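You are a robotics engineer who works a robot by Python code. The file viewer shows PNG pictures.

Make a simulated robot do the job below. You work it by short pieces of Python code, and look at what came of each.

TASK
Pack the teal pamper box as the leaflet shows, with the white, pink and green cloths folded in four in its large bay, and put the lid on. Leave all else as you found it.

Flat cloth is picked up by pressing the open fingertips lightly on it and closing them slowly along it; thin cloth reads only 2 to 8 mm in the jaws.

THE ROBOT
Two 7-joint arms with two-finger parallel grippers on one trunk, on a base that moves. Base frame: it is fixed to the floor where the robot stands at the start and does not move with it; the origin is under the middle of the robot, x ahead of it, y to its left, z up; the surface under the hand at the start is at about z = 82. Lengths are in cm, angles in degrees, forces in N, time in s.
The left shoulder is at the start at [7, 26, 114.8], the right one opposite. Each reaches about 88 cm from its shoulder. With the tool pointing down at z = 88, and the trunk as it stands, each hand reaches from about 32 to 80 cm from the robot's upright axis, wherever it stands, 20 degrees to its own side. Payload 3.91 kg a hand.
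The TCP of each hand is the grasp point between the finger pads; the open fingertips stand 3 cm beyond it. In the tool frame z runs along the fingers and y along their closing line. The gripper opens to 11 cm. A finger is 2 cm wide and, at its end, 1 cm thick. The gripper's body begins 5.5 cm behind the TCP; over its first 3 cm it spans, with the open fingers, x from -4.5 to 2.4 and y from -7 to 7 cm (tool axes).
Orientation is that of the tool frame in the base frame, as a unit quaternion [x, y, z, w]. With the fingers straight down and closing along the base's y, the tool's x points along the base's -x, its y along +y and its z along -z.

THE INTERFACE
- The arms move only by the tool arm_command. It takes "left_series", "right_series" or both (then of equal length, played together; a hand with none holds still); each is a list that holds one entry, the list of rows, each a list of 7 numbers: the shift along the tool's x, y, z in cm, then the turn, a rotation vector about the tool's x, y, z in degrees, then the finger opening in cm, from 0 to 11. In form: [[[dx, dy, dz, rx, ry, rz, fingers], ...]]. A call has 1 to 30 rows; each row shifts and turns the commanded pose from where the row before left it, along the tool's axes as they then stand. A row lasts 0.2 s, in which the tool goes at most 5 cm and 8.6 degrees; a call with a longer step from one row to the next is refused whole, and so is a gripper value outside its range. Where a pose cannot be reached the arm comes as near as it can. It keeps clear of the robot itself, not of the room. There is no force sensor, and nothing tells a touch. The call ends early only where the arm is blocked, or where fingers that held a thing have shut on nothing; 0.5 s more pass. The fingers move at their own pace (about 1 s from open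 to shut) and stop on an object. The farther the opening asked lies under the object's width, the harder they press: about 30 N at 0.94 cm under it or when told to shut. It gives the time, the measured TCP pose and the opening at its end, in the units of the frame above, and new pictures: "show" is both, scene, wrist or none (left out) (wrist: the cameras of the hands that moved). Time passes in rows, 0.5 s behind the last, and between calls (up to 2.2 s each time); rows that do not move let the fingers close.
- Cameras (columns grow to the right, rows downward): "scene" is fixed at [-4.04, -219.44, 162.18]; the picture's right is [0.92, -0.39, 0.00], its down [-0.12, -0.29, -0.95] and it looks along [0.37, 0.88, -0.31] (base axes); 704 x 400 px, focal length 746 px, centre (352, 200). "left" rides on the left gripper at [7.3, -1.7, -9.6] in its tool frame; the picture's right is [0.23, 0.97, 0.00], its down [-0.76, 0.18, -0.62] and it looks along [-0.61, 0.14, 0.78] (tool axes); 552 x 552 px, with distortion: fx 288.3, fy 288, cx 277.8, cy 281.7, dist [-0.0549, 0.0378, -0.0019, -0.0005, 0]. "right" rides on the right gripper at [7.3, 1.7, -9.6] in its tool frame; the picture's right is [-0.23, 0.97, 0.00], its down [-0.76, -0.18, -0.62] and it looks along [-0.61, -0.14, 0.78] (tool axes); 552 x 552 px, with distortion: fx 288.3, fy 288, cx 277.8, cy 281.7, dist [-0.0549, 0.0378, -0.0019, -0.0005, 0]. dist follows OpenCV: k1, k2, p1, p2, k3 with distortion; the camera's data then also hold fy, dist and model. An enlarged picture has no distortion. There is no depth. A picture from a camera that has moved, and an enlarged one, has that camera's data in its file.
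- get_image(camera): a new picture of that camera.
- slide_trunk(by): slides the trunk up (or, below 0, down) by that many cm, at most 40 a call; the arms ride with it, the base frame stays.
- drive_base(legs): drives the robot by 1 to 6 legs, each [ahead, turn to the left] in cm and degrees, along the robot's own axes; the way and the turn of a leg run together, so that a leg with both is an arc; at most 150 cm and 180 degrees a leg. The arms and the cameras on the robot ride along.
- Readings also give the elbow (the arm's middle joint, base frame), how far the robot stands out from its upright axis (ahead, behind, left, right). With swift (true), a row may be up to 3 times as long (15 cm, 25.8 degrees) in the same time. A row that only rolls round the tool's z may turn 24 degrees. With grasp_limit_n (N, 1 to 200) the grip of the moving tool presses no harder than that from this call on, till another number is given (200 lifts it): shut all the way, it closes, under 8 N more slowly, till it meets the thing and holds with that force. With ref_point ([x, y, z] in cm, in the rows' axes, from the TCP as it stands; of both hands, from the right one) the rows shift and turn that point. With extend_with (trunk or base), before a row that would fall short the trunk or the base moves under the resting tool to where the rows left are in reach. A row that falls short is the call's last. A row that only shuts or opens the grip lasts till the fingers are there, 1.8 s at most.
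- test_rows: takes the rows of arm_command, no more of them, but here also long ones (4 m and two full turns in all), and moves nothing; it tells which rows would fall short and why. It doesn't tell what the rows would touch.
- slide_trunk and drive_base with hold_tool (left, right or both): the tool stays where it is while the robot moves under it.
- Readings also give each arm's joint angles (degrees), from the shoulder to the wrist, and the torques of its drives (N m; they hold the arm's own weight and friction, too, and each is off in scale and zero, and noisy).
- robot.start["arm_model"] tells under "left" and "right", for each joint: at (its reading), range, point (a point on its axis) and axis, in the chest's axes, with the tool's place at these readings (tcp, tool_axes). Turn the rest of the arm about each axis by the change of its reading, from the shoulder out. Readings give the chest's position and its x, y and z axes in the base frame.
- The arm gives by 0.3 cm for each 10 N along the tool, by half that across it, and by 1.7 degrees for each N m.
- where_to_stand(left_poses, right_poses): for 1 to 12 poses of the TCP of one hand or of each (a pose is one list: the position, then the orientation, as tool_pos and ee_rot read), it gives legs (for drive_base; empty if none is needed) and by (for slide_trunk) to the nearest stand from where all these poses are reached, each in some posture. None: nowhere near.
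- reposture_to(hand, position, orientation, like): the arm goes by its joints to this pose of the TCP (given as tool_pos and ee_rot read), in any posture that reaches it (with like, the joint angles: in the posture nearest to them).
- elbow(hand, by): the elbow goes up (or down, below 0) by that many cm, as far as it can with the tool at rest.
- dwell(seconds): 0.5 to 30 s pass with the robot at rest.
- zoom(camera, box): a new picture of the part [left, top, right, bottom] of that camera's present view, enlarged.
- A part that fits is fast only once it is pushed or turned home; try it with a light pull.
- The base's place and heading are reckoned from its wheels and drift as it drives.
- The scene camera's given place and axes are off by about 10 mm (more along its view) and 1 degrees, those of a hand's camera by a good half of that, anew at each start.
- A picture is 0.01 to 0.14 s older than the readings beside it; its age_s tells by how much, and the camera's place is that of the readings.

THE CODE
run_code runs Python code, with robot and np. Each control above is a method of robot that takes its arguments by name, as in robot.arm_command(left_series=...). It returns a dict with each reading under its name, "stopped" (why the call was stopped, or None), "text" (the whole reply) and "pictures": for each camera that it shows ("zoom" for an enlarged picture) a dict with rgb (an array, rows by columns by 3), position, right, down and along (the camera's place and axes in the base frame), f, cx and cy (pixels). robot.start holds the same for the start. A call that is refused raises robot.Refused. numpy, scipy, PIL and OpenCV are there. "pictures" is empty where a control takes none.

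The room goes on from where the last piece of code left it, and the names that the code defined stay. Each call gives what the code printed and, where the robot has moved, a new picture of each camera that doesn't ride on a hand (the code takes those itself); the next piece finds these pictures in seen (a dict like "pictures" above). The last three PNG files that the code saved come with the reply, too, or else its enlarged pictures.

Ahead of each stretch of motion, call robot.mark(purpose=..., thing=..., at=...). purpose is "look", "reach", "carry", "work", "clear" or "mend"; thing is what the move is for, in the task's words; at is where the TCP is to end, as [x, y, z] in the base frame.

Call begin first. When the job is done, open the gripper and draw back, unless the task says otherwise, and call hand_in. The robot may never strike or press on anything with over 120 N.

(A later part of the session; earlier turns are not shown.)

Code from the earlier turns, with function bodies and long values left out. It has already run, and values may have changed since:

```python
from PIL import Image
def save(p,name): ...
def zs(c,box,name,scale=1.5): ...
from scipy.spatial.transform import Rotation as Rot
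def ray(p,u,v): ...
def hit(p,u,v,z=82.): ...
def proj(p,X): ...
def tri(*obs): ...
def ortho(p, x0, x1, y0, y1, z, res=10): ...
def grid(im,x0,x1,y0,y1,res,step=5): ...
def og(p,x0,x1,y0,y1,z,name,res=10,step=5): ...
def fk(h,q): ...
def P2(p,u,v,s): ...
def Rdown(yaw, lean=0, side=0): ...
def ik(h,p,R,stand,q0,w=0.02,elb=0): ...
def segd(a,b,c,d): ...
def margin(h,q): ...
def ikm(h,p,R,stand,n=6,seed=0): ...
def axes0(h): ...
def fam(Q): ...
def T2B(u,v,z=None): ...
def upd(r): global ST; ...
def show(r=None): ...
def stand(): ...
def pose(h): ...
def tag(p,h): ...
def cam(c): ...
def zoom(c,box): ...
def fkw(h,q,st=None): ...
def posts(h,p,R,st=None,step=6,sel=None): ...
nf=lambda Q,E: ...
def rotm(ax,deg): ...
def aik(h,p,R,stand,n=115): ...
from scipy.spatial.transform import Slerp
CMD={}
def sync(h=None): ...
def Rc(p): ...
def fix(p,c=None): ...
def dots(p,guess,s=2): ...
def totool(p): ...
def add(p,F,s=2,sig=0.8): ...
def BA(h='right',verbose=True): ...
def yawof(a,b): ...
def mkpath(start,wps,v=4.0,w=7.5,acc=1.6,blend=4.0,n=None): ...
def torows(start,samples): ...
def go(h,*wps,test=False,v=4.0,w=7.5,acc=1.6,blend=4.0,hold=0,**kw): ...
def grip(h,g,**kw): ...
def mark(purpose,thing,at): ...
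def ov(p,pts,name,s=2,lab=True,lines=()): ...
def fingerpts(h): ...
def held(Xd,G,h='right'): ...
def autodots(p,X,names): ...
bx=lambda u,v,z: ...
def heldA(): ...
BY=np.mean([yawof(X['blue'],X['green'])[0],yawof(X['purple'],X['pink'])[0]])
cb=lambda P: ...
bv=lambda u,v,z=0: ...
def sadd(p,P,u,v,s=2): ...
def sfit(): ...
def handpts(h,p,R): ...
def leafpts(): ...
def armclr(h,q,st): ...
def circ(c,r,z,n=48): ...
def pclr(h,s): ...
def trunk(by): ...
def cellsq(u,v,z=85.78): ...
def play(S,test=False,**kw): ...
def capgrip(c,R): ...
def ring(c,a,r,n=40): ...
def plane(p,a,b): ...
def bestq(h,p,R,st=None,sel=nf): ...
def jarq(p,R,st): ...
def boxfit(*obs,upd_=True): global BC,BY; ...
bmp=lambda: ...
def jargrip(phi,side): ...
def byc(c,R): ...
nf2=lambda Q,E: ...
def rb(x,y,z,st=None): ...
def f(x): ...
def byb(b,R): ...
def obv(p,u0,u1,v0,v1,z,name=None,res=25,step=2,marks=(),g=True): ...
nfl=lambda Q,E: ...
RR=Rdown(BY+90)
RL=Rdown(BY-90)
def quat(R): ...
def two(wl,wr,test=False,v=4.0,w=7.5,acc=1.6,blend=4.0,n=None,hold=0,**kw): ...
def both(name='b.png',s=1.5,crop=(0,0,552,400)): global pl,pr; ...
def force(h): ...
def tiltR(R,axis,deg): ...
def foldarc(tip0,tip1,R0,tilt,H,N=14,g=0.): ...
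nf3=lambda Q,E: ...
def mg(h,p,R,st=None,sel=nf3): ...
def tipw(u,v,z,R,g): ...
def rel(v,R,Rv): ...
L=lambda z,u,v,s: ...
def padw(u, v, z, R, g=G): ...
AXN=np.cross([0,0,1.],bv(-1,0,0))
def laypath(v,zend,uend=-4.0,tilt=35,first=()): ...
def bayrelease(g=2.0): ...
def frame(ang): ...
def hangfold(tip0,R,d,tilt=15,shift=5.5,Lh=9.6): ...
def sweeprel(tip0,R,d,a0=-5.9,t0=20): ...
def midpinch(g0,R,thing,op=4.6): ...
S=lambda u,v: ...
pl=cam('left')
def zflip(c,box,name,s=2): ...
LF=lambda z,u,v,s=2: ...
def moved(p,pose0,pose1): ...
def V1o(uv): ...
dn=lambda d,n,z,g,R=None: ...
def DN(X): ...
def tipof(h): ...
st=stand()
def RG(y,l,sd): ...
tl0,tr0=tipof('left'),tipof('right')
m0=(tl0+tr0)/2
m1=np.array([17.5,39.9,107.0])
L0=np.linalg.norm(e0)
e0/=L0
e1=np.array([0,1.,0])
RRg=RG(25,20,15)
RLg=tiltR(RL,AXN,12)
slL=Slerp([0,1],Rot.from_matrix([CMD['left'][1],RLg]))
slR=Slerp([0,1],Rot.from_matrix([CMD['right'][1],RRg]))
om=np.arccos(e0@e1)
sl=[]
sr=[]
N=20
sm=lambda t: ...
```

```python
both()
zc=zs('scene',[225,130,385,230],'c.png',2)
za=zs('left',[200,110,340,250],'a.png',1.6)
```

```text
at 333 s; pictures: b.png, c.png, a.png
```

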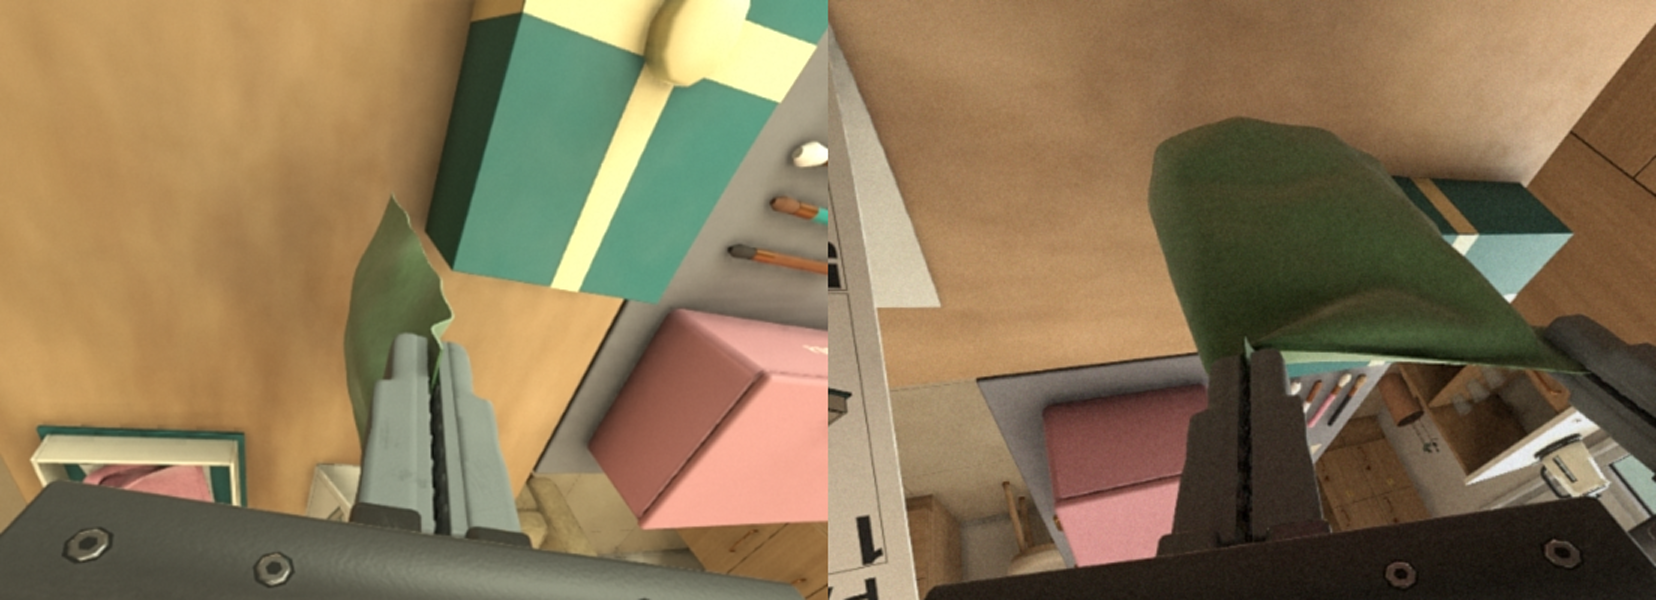

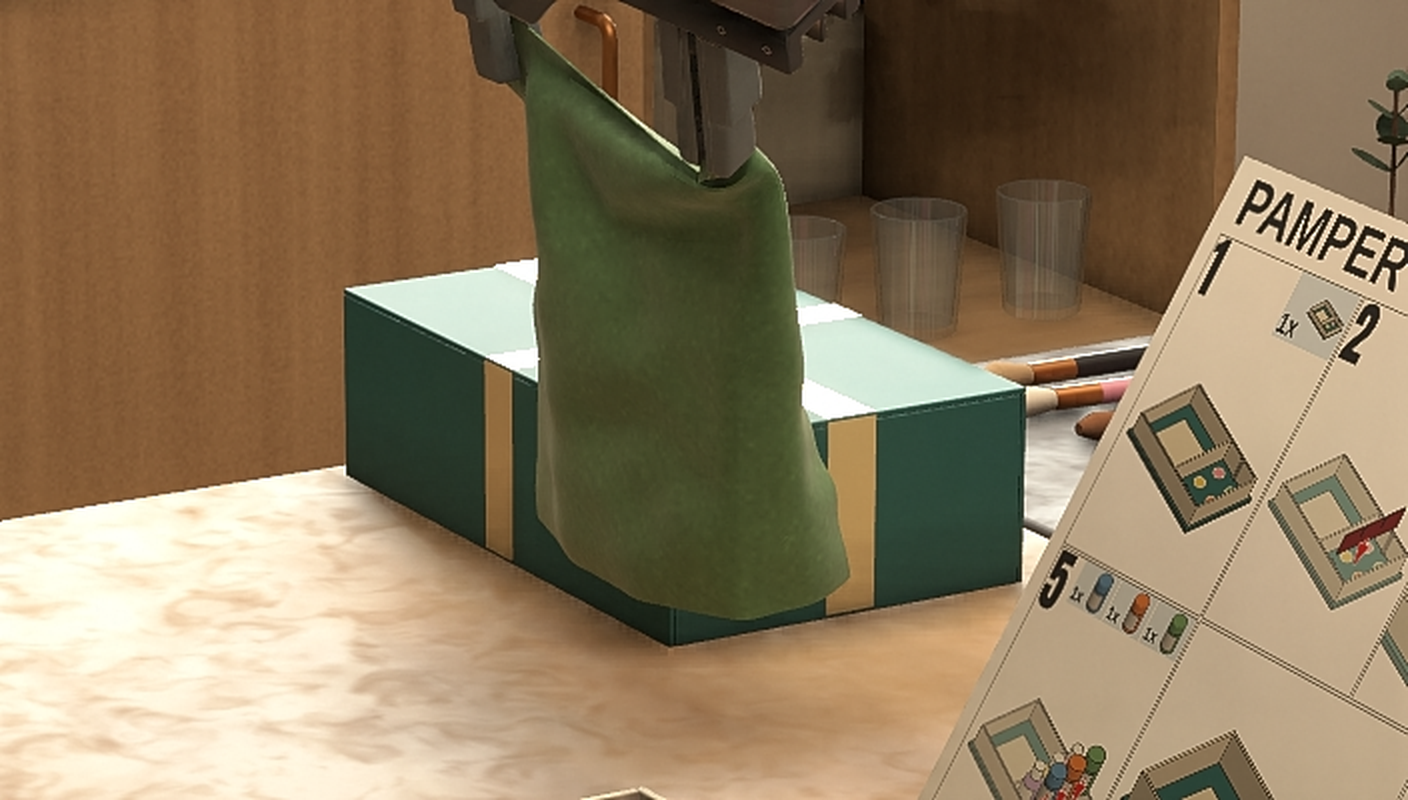

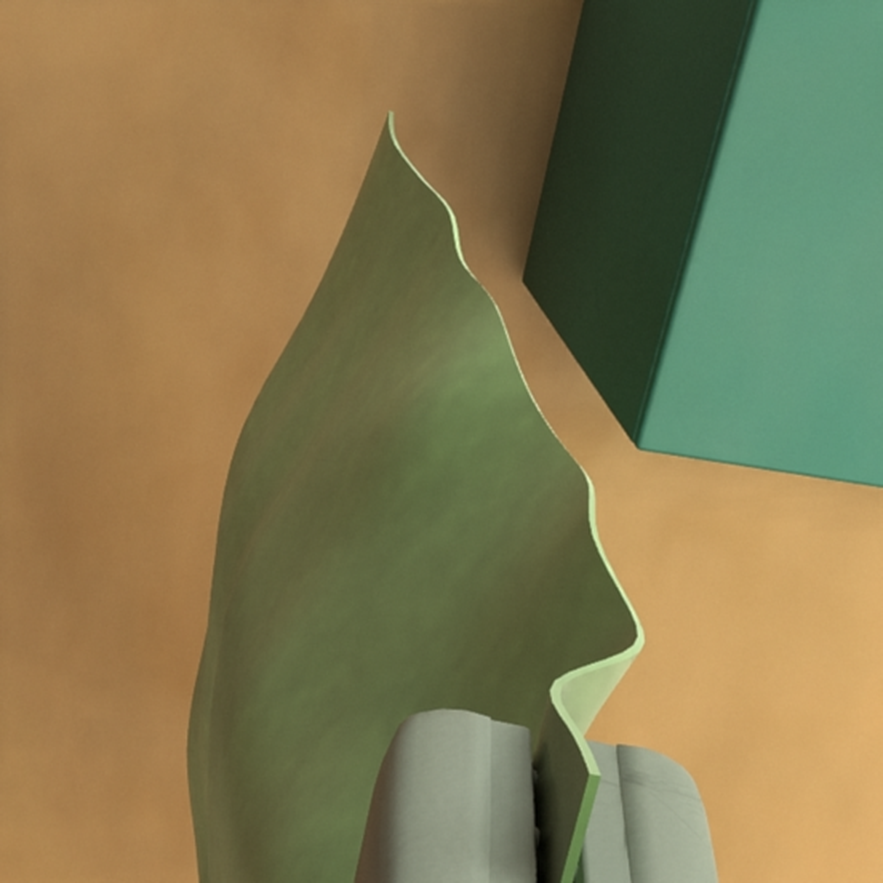

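```python
RRh=RG(2,12,18); RRe=RG(8,15,20); RLh=tiltR(Rdown(BY-90,-4),AXN,12)
pts=[(18.5,105.6),(16,102.8),(12,99.2),(6,93.5),(0,87.8),(-4,84.5),(-6.5,83.4)]
wl=[tipw(u,48.0,z,RLh,0) for u,z in pts]; wr=[tipw(u,32.0,z,RRh if i<5 else RRe,0) for i,(u,z) in enumerate(pts)]
s0r=mkpath(CMD['right'],wr[:1],2,6,.7); s0l=mkpath(CMD['left'],wl[:1],2,6,.7,2,len(s0r))
N=len(mkpath(s0r[-1],wr[1:],2,7,.7,2))
sl=s0l+mkpath(s0l[-1],wl[1:],2,70,.7,2,N); sr=s0r+mkpath(s0r[-1],wr[1:],2,70,.7,2,N)
print(len(s0r),N,min(handpts('right',p,R)[:,2].min() for p,R,g in sr), np.array([cb(x) for x in handpts('right',*sr[-1][:2])]).min(0))
play({'left':list(sl),'right':list(sr)},True)
```

```text
7 20 87.94561186534747 [-21.    18.25  87.95]
27 every row is in reach
at 333 s; pictures: scene
```

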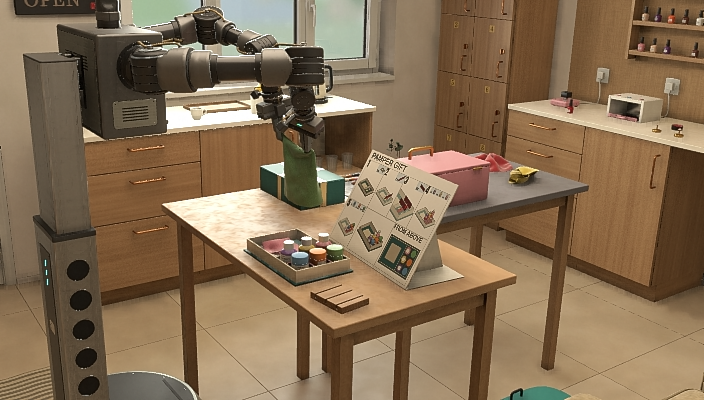

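```python
mark('work','green cloth',sr[-1][0])
play({'left':list(sl),'right':list(sr)})
both()
zc=zs('scene',[195,180,335,260],'c.png',2)
```

```text
left rows 27 at [40.08  4.11 86.35] err [-0.04  0.02  0.02] rot [ 0.12  0.08 -0.28] gap 0.18 q [74.1, -17.0, -125.9, 99.1, -71.1, -28.6, 118.8] trunk 135.08
right rows 27 at [ 44.04 -12.39  86.18] err [-0.02 -0.06  0.09] rot [-0.19 -0.03  0.11] gap 0.2 q [54.8, 48.4, -113.3, 124.5, -18.8, -46.1, 124.6] trunk 135.08
["left joints allow a turn about the tool's z of: [290.0, -50.0]", "right joints allow a turn about the tool's z of: [50.0, -300.0]"]
at 339 s; pictures: scene, b.png, c.png
```

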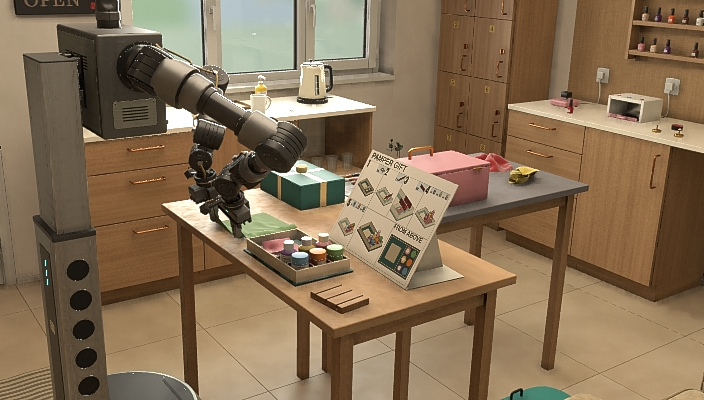

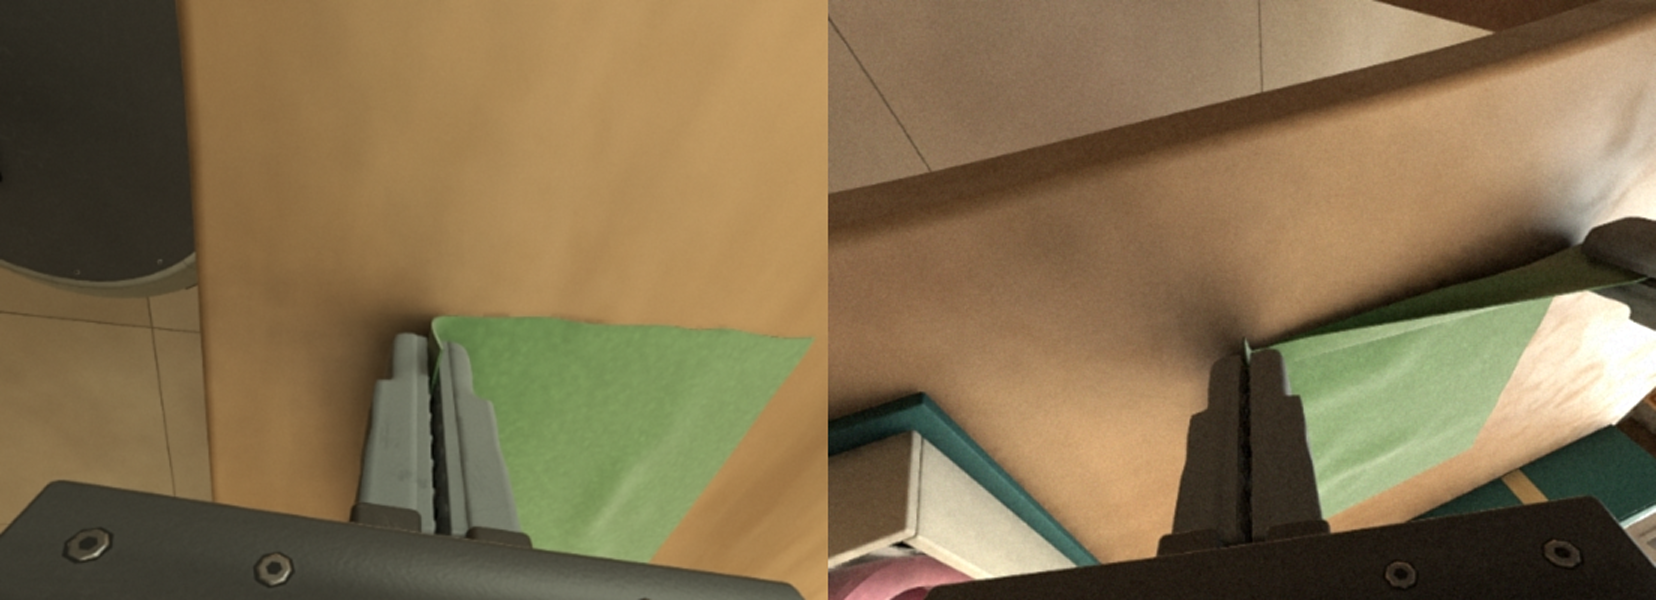

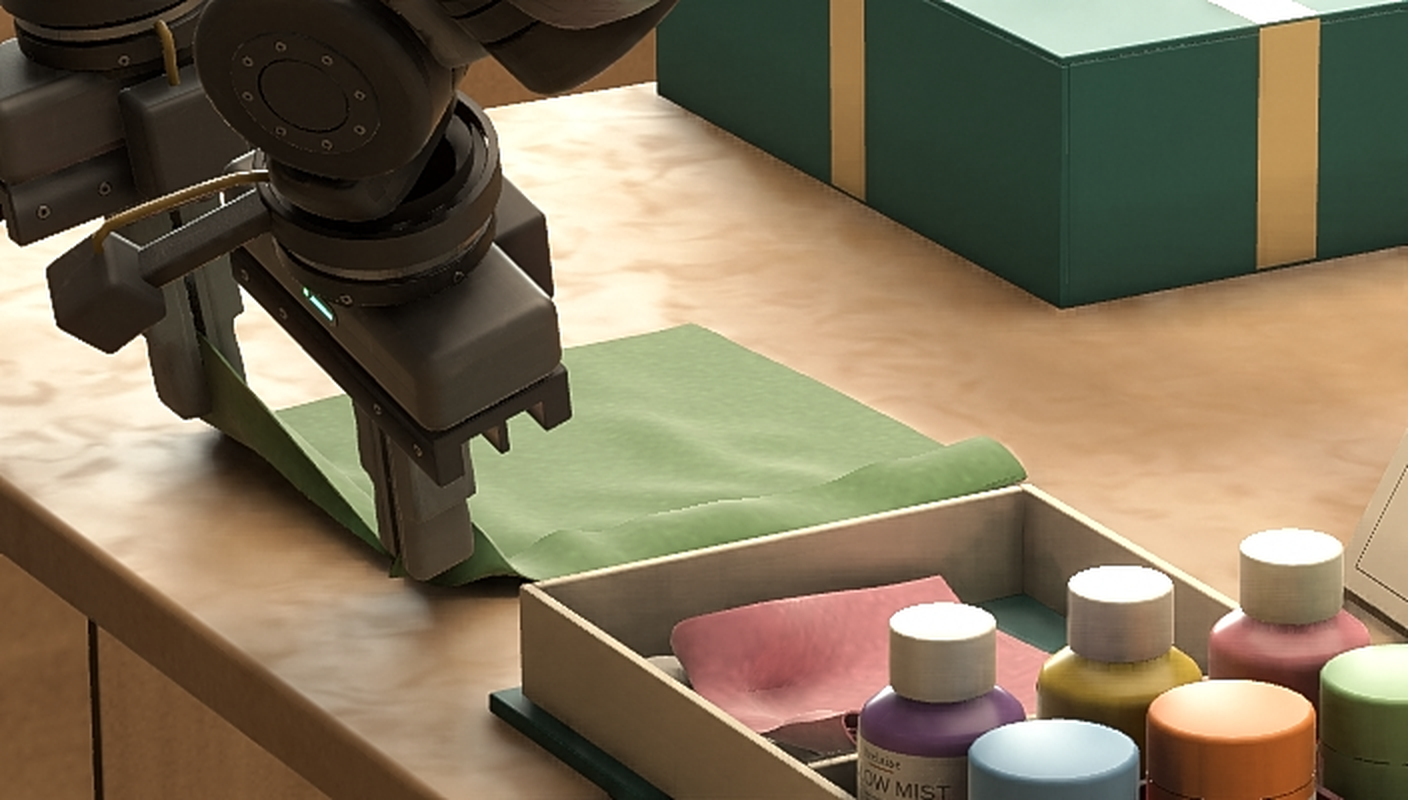

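```python
p,R,_=CMD['right']; R5=Rdown(BY+5,0)
sr=[(p,R,1.3),(p+[0,0,.2],R,2.6)]
sr+=mkpath(sr[-1],[tipw(-5.8,31.2,82.7,R5,5.0)],1.5,6,.8)
play({'right':list(sr)},True)
mark('work','green cloth',sr[-1][0])
play({'right':list(sr)})
pr=cam('right'); Image.fromarray(pr['rgb'][::-1,::-1]).resize((1104,1104),Image.LANCZOS).crop((0,300,1104,1104)).save('b.png')
zc=zs('scene',[215,195,305,245],'c.png',2)
```

```text
9 every row is in reach
right rows 9 at [ 45.39 -11.8   85.85] err [-0.03 -0.11  0.15] rot [-0.11 -0.02  0.1 ] gap 4.91 q [66.3, 27.0, -110.9, 115.3, -69.6, -32.5, 172.7] trunk 135.04
["right joints allow a turn about the tool's z of: [0.0, -350.0]"]
at 341 s; pictures: scene, b.png, c.png
```

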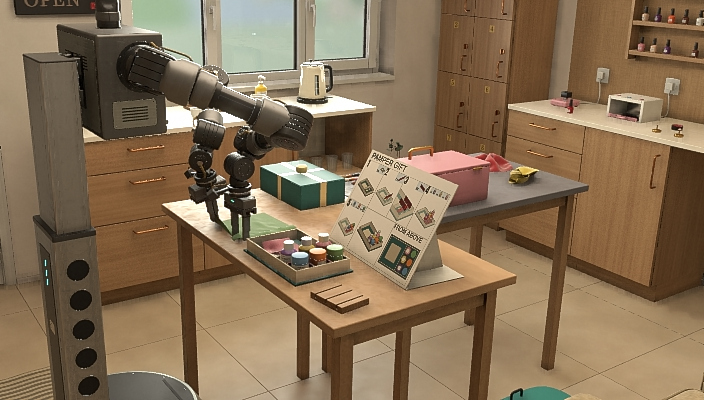

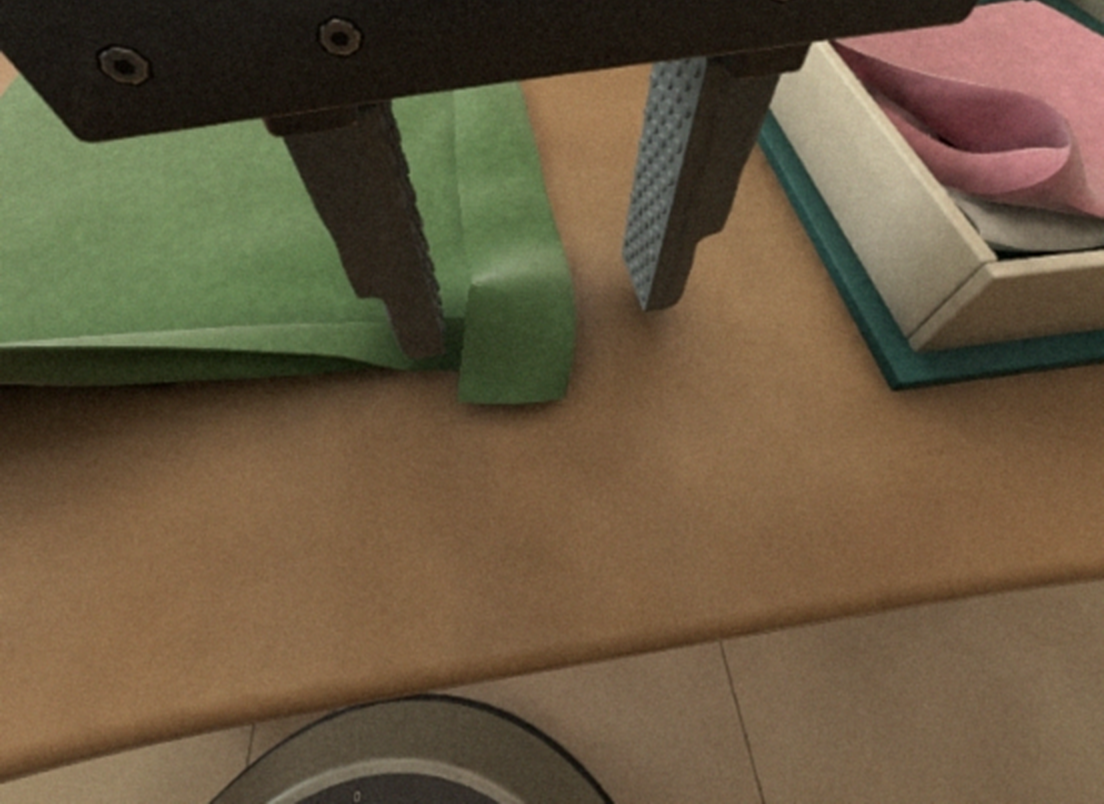

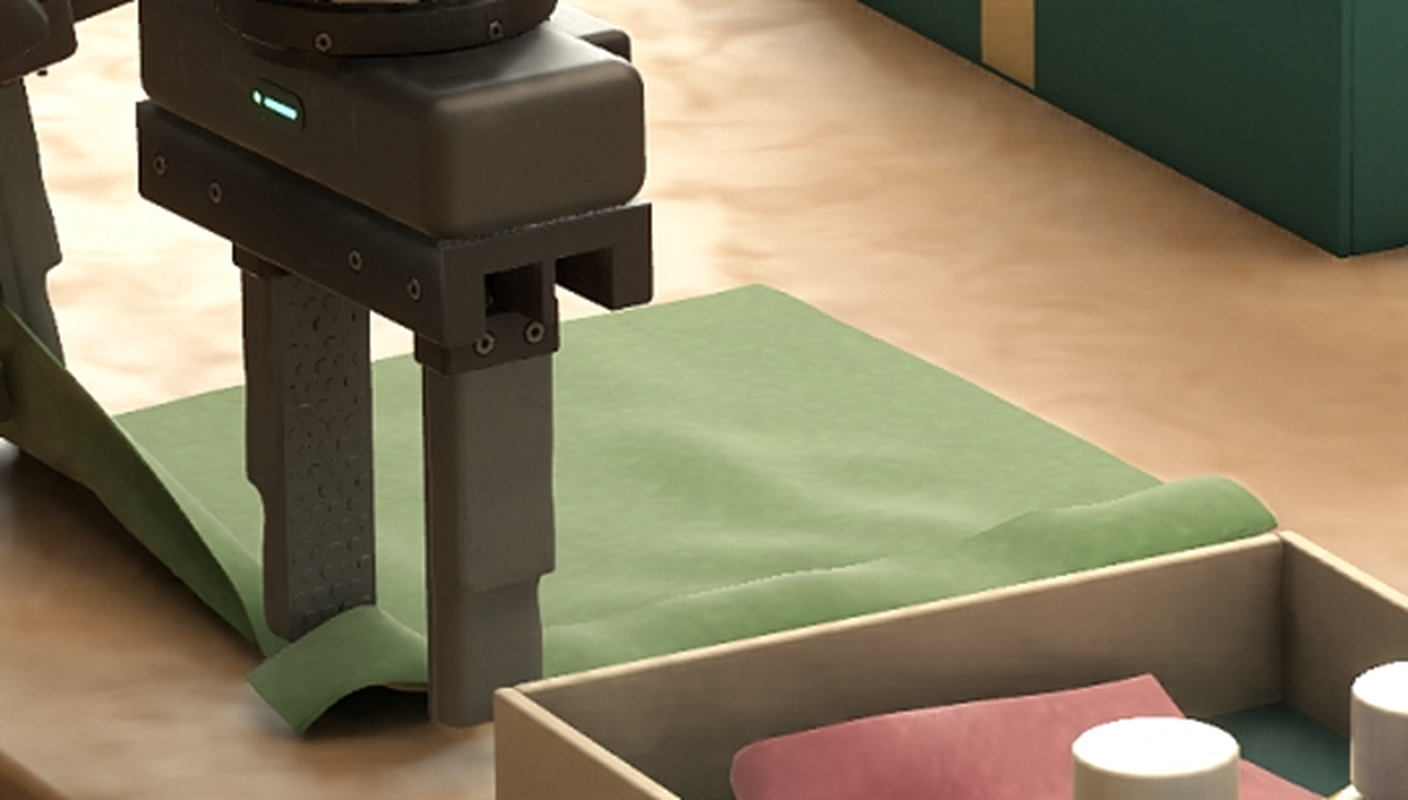

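```python
obv(pr,-12,6,22,42,82.6,'a.png',45)
R5=Rdown(BY+8,0)
pts=[(33.25,82.55,5.0),(32.7,82.55,4.9),(32.2,82.8,4.6),(31.6,83.1,4.3),(30.9,83.25,4.0),(30.1,83.25,3.6),(29.4,83.0,3.2),(28.8,82.6,2.8)]
sr=[tipw(-5.6+.15*i,v-g/2,z,R5,g) for i,(v,z,g) in enumerate(pts)]
play({'right':list(sr)},True)
```

```text
8 every row is in reach
at 341 s; pictures: scene, a.png
```

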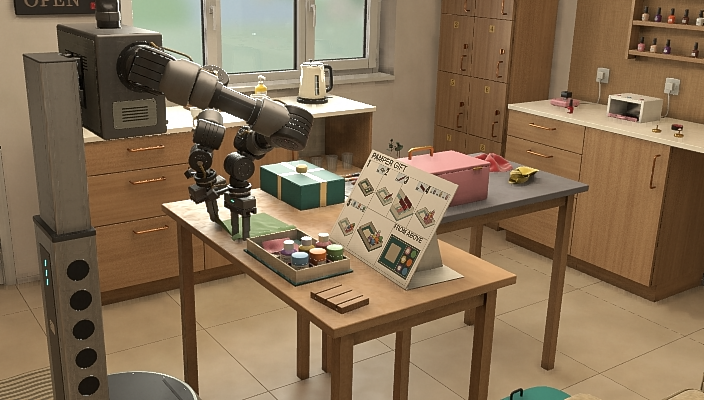

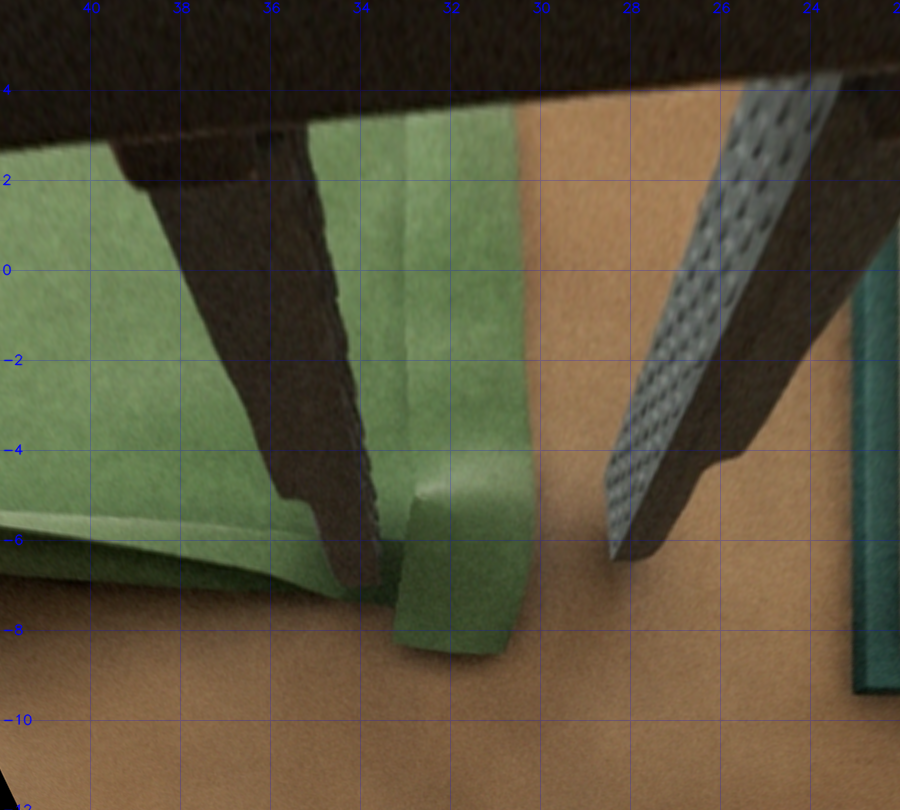

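```python
pts=[(33.2,82.6,5.0),(32.7,82.65,4.9),(32.2,82.9,4.6),(31.6,83.2,4.3),(30.8,83.35,4.0),(29.9,83.3,3.6),(29.1,83.0,3.2),(28.4,82.6,2.8)]
sr=[tipw(-5.3+.15*i,v-g/2,z,R5,g) for i,(v,z,g) in enumerate(pts)]
mark('work','green cloth',sr[-1][0])
play({'right':list(sr)})
pr=cam('right'); Image.fromarray(pr['rgb'][::-1,::-1]).resize((1104,1104),Image.LANCZOS).crop((0,300,1104,1104)).save('b.png')
zc=zs('scene',[215,195,305,245],'c.png',2)
```

```text
right rows 8 at [ 47.97 -15.52  85.7 ] err [ 0.03 -0.13  0.1 ] rot [ 0.    0.   -0.11] gap 2.79 q [66.7, 34.3, -110.4, 114.3, -66.0, -31.0, 160.1] trunk 135.04
["right joints allow a turn about the tool's z of: [10.0, -340.0]"]
at 344 s; pictures: scene, b.png, c.png
```

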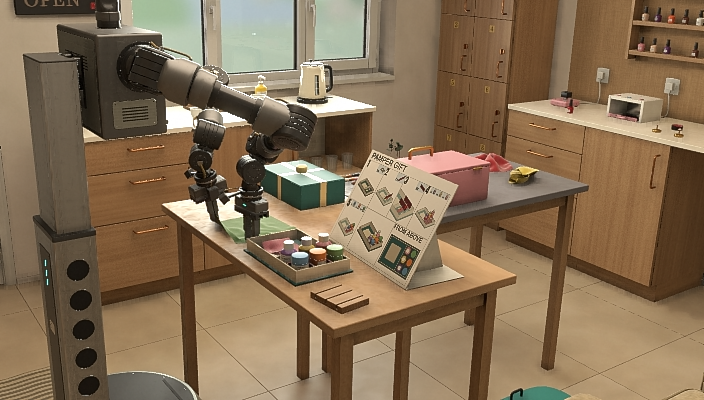

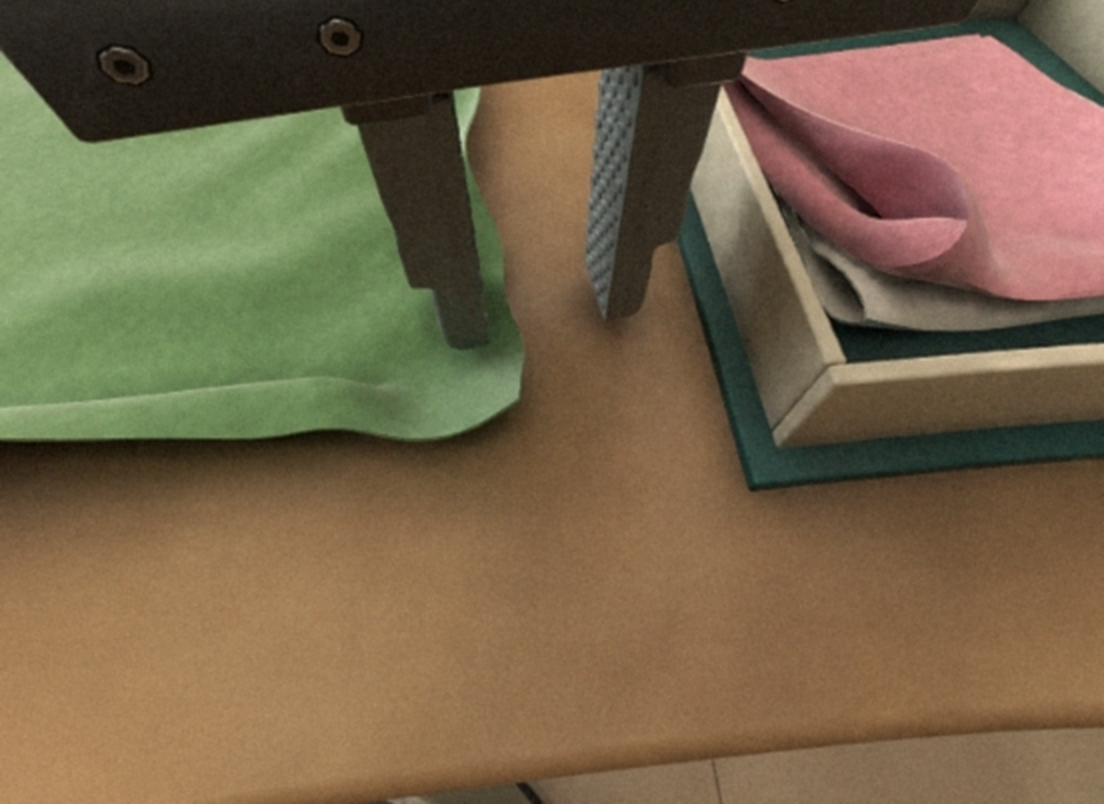

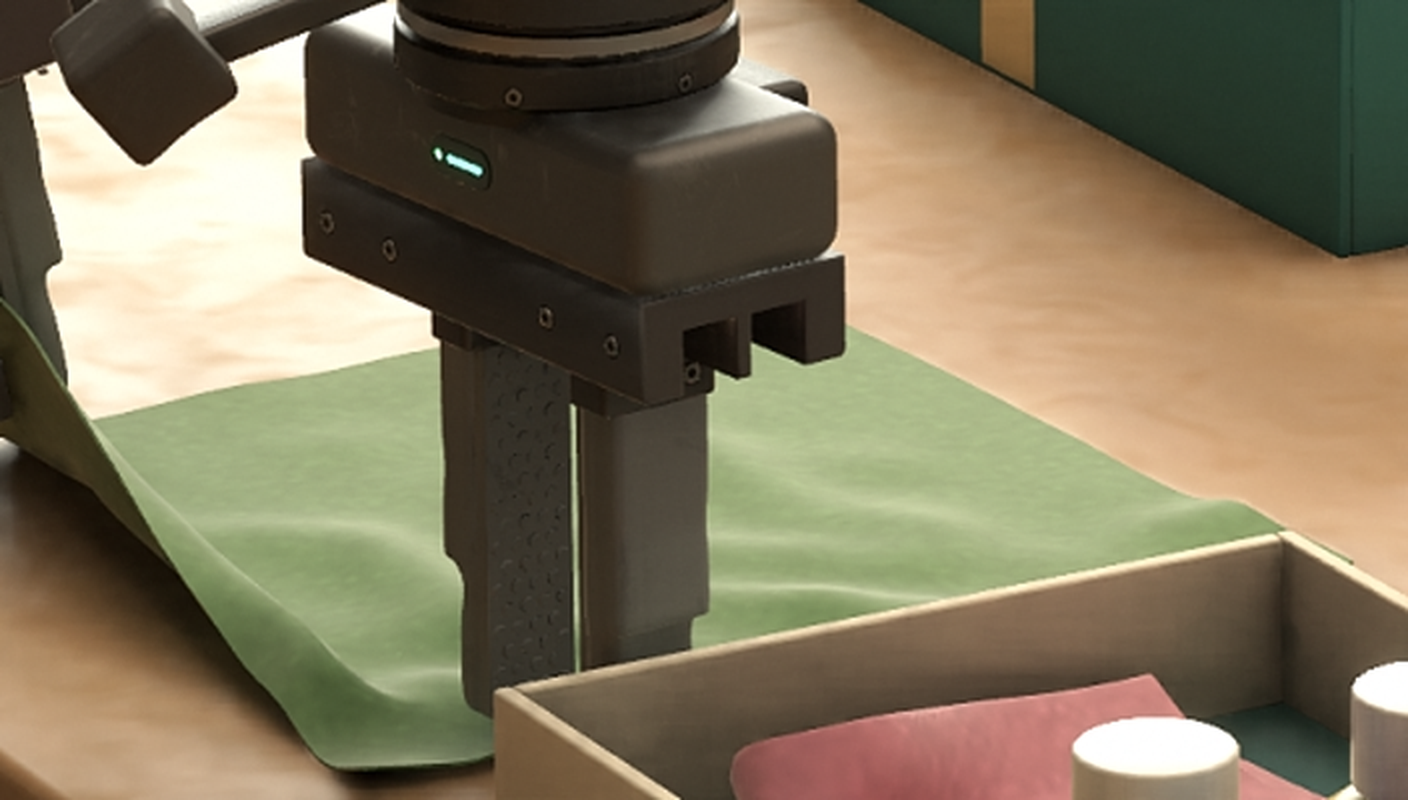

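```python
sl=sweeprel(bx(-6.5,48,82.1),RL,bv(1,0,0),a0=0,t0=12)
sl+=mkpath(sl[-1],[(sl[-1][0]+[0,0,4]+bv(1.5,0,0),RL,3.6),(bx(3,47.8,95),RL,3.6)],3.5,8,2.0,3)
sr=mkpath(CMD['right'],[(CMD['right'][0]+[0,0,5],None,None),(bx(3,29.5,95),RR,3.6)],4,7.5,1.5,3,len(sl))
play({'left':list(sl),'right':list(sr)},True)
mark('clear','green cloth',sr[-1][0])
play({'left':list(sl),'right':list(sr)})
both()
a=obv(pl,-12,18,24,54,82.1,None,24); b_=obv(pr,-12,18,24,54,82.1,None,24)
Image.fromarray(np.hstack([a,b_])).save('a.png')
zc=zs('scene',[205,195,315,257],'c.png',1.8)
```

```text
14 every row is in reach
left rows 14 at [49.89  6.55 95.05] err [-0.05  0.    0.05] rot [ 0.25 -0.05 -0.2 ] gap 3.55 q [85.6, -6.0, -113.4, 91.0, -67.3, -4.8, 95.4] trunk 135.14
right rows 14 at [ 54.4  -11.24  95.11] err [ 0.03 -0.03  0.11] rot [-0.18  0.14  0.12] gap 3.71 q [84.3, 29.2, -112.1, 113.4, -68.9, -14.1, 83.7] trunk 135.14
["left joints allow a turn about the tool's z of: [280.0, -80.0]", "right joints allow a turn about the tool's z of: [90.0, -260.0]"]
at 347 s; pictures: scene, b.png, a.png, c.png
```

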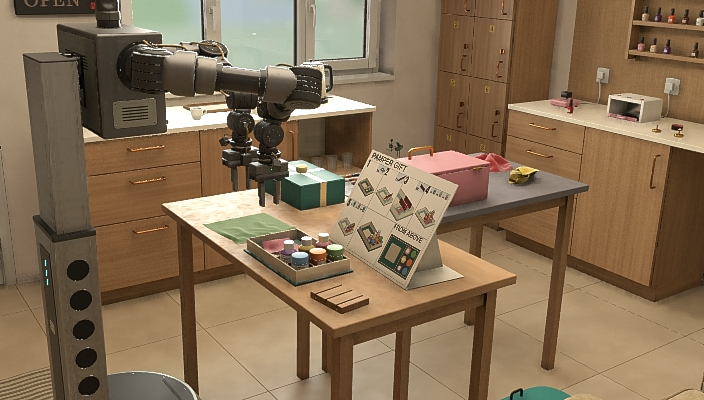

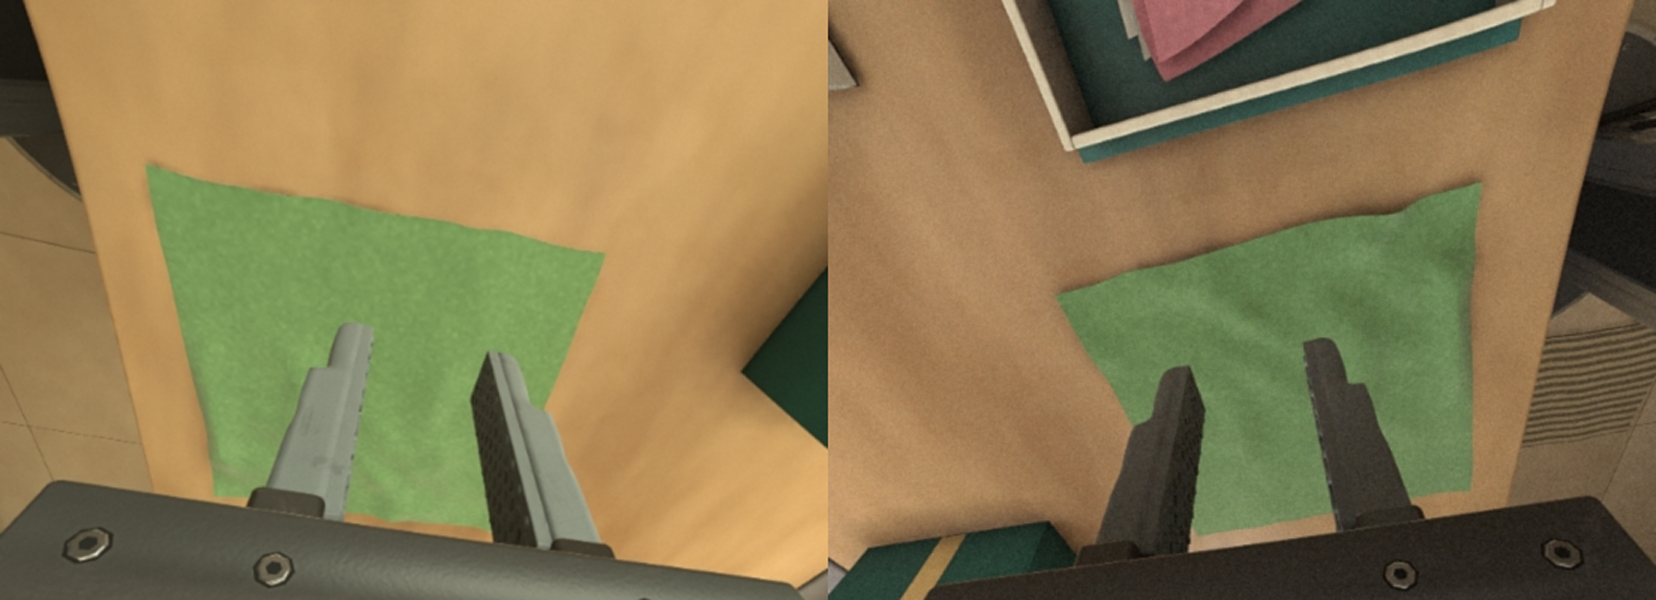

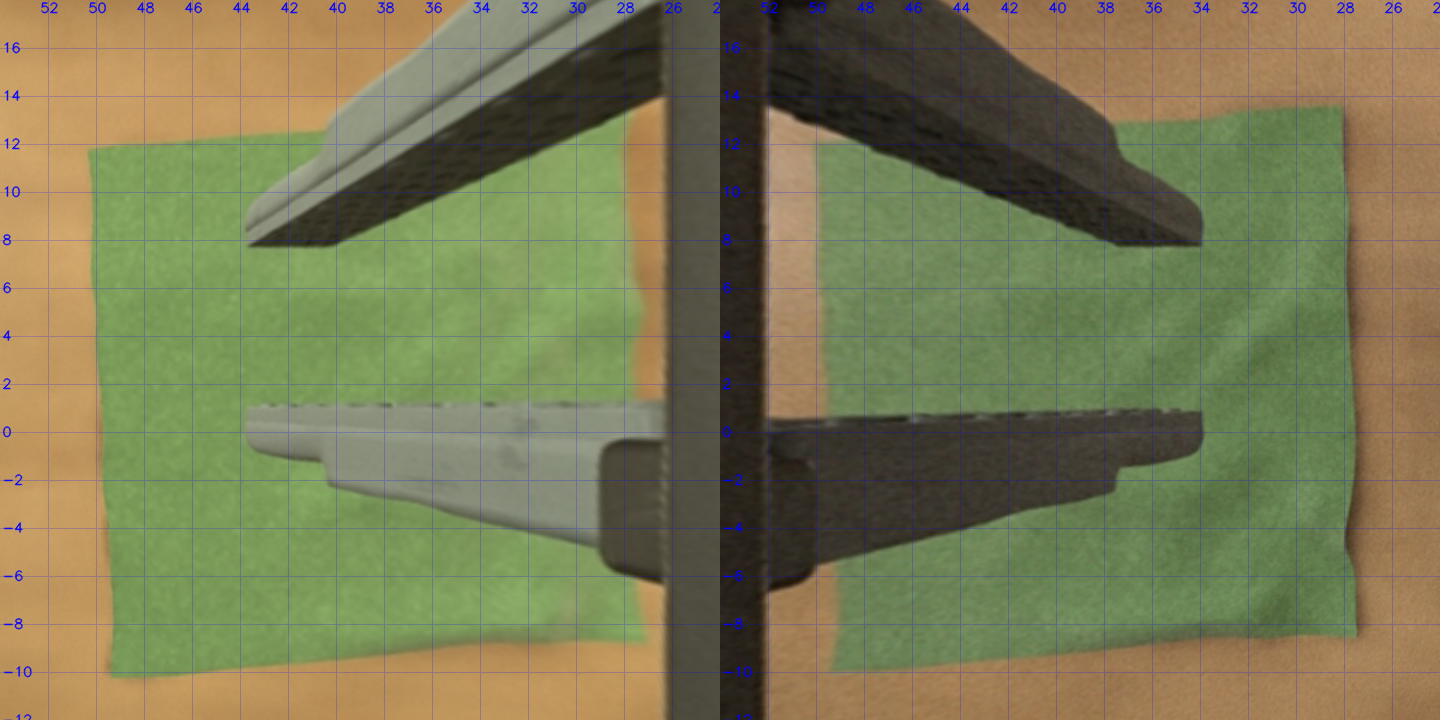

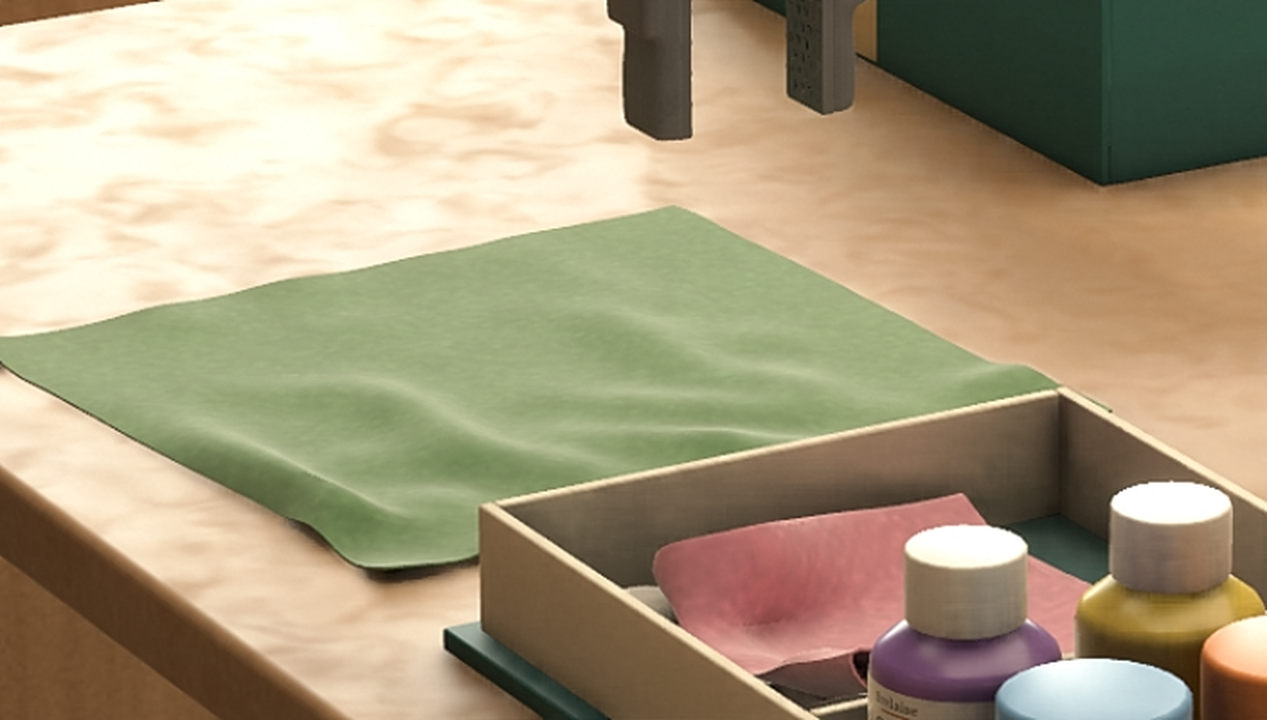

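```python
ang=4.0; d=frame(ang); RLp=Rdown(BY-90+ang); RRp=Rdown(BY+90+ang)
tL=bx(1.0,47.35,82.1); tR=bx(2.3,30.2,82.1); gL=tL+[0,0,2.78]; gR=tR+[0,0,2.78]
sync()
wl=[(gL+[0,0,4],RLp,3.6),(gL+[0,0,.8],RLp,3.6)]; wr=[(gR+[0,0,4],RRp,3.6),(gR+[0,0,.8],RRp,3.6)]
N=len(mkpath(CMD['right'],wr,3,7.5,1.1,2))
sl=mkpath(CMD['left'],wl,3,7.5,1.1,2,N); sr=mkpath(CMD['right'],wr,3,7.5,1.1,2,N)
for dz in (.45,.2,0): sl.append((gL+[0,0,dz],RLp,3.6)); sr.append((gR+[0,0,dz],RRp,3.6))
aL,bL=hangfold(tL,RLp,d,20,5.5,9.4); aR,bR=hangfold(tR,RRp,d,20,5.5,9.4)
play({'left':sl+aL+bL,'right':sr+aR+bR},True)
mark('reach','green cloth',gR)
play({'left':list(sl),'right':list(sr)})
ok=all(pose(h)[0][2]-CMD[h][0][2]>0.12 for h in ('left','right'))
if ok:
    mark('work','green cloth',gR)
    gs=[3.15,2.7,2.25,1.8,1.35,0.9,0.45,0.0,0.0]
    play({'left':[(gL+[0,0,.03],RLp,g) for g in gs],'right':[(gR+[0,0,.03],RRp,g) for g in gs]})
both()
zc=zs('scene',[185,185,315,265],'c.png',1.5)
```

```text
18 every row is in reach
left rows 9 at [48.08  5.6  85.11] err [-0.03 -0.03  0.23] rot [-0.16 -0.03  0.13] gap 3.55 q [74.1, -8.7, -120.2, 80.4, -60.2, -11.0, 93.2] trunk 135.18
right rows 9 at [ 53.49 -10.7   85.12] err [-0.03 -0.    0.24] rot [-0.13 -0.19  0.22] gap 3.6 q [72.9, 25.7, -116.1, 100.8, -59.4, -21.3, 69.9] trunk 135.18
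["left joints allow a turn about the tool's z of: [280.0, -90.0]", "right joints allow a turn about the tool's z of: [110.0, -250.0]"]
left rows 9 at [48.07  5.56 85.11] err [-0.04 -0.07  0.2 ] rot [ 0.03 -0.16 -0.03] gap 0.2 q [74.1, -8.9, -120.2, 80.5, -60.3, -11.2, 93.3] trunk 135.18
right rows 9 at [ 53.47 -10.67  85.12] err [-0.05  0.03  0.21] rot [-0.36 -0.3   0.29] gap 0.2 q [72.9, 25.6, -116.1, 100.9, -59.6, -21.5, 70.2] trunk 135.18
["left joints allow a turn about the tool's z of: [280.0, -90.0]", "right joints allow a turn about the tool's z of: [110.0, -250.0]"]
at 368 s; pictures: scene, b.png, c.png
```

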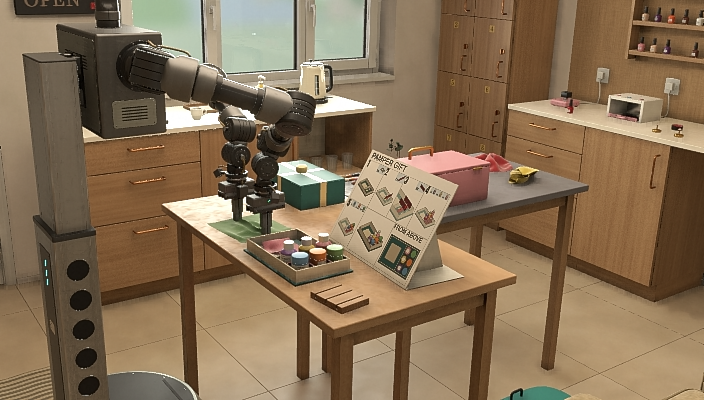

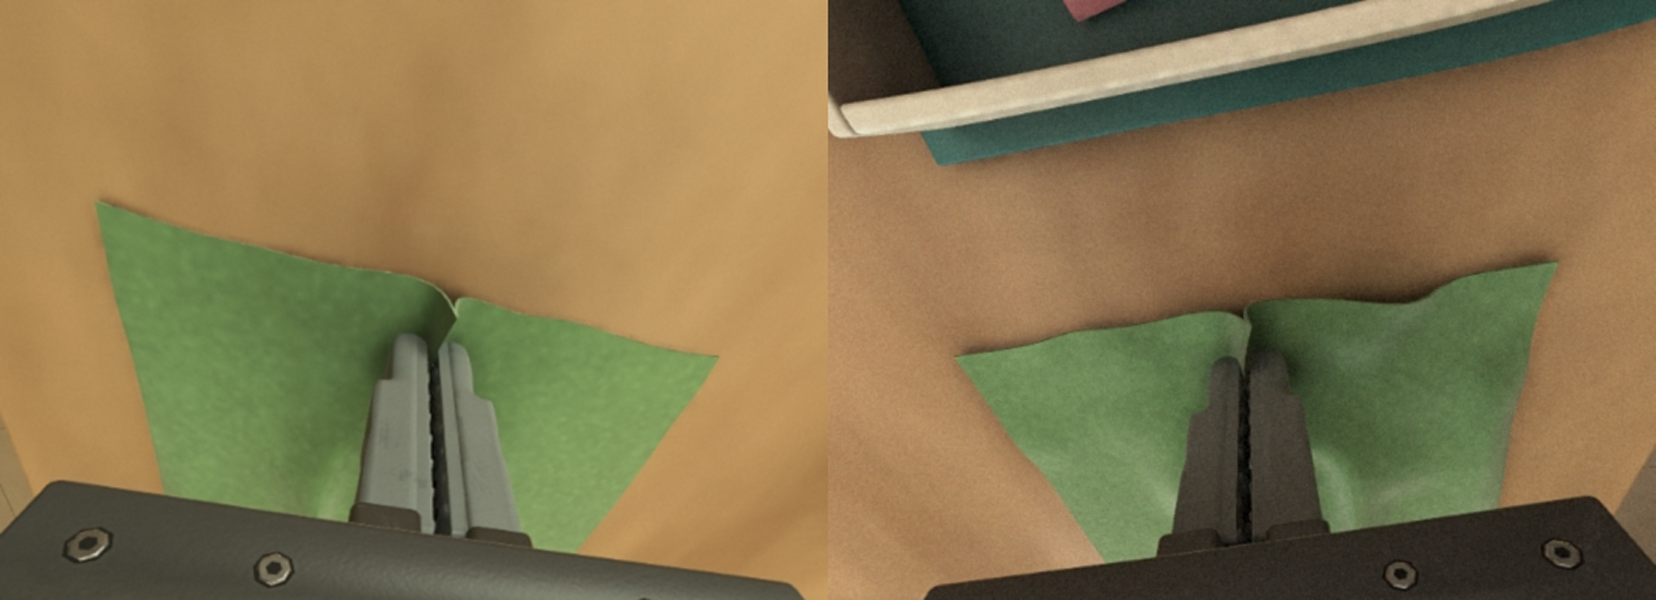

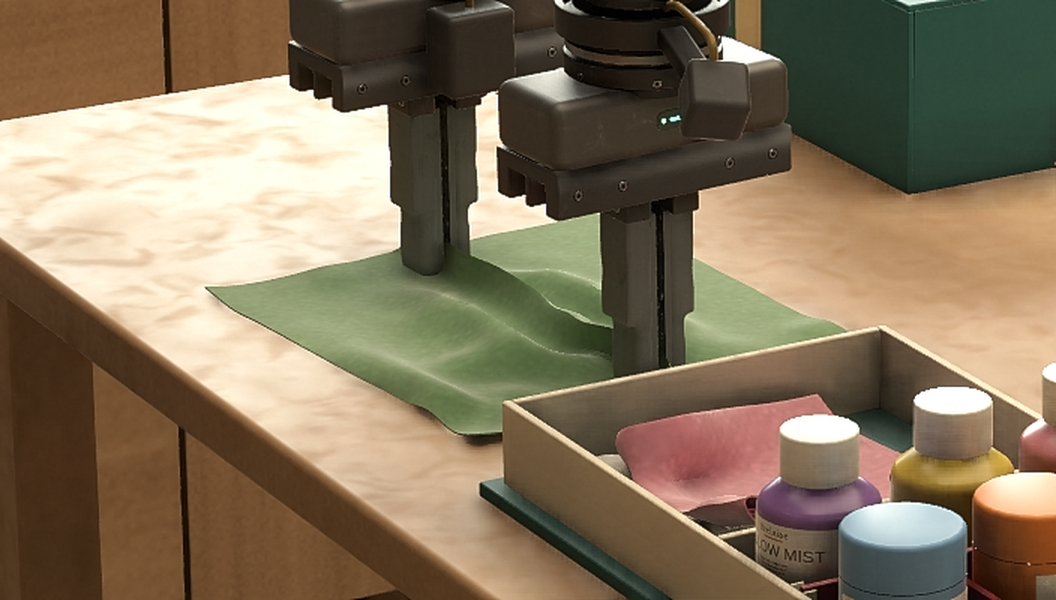

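```python
ev=frame(ang+90)
aL,bL=hangfold(tL+ev*.2,RLp,d,20,5.5,9.4); aR,bR=hangfold(tR-ev*.2,RRp,d,20,5.5,9.4)
mark('work','green cloth',aR[-1][0])
two(aL,aR,v=2.0,acc=0.8,blend=2)
both()
zc=zs('scene',[185,175,315,255],'c.png',1.5)
```

```text
left rows 10 at [53.24  7.45 95.8 ] err [-0.03 -0.07  0.  ] rot [ 0.03 -0.16 -0.03] gap 0.2 q [86.4, -5.9, -113.1, 84.2, -67.1, -1.5, 93.2] trunk 135.2
right rows 10 at [58.73 -9.25 95.83] err [-0.08 -0.06  0.03] rot [-0.2  -0.28  0.29] gap 0.2 q [85.7, 26.6, -111.2, 103.7, -68.6, -9.4, 73.2] trunk 135.2
["left joints allow a turn about the tool's z of: [280.0, -80.0]", "right joints allow a turn about the tool's z of: [100.0, -250.0]"]
at 371 s; pictures: scene, b.png, c.png
```

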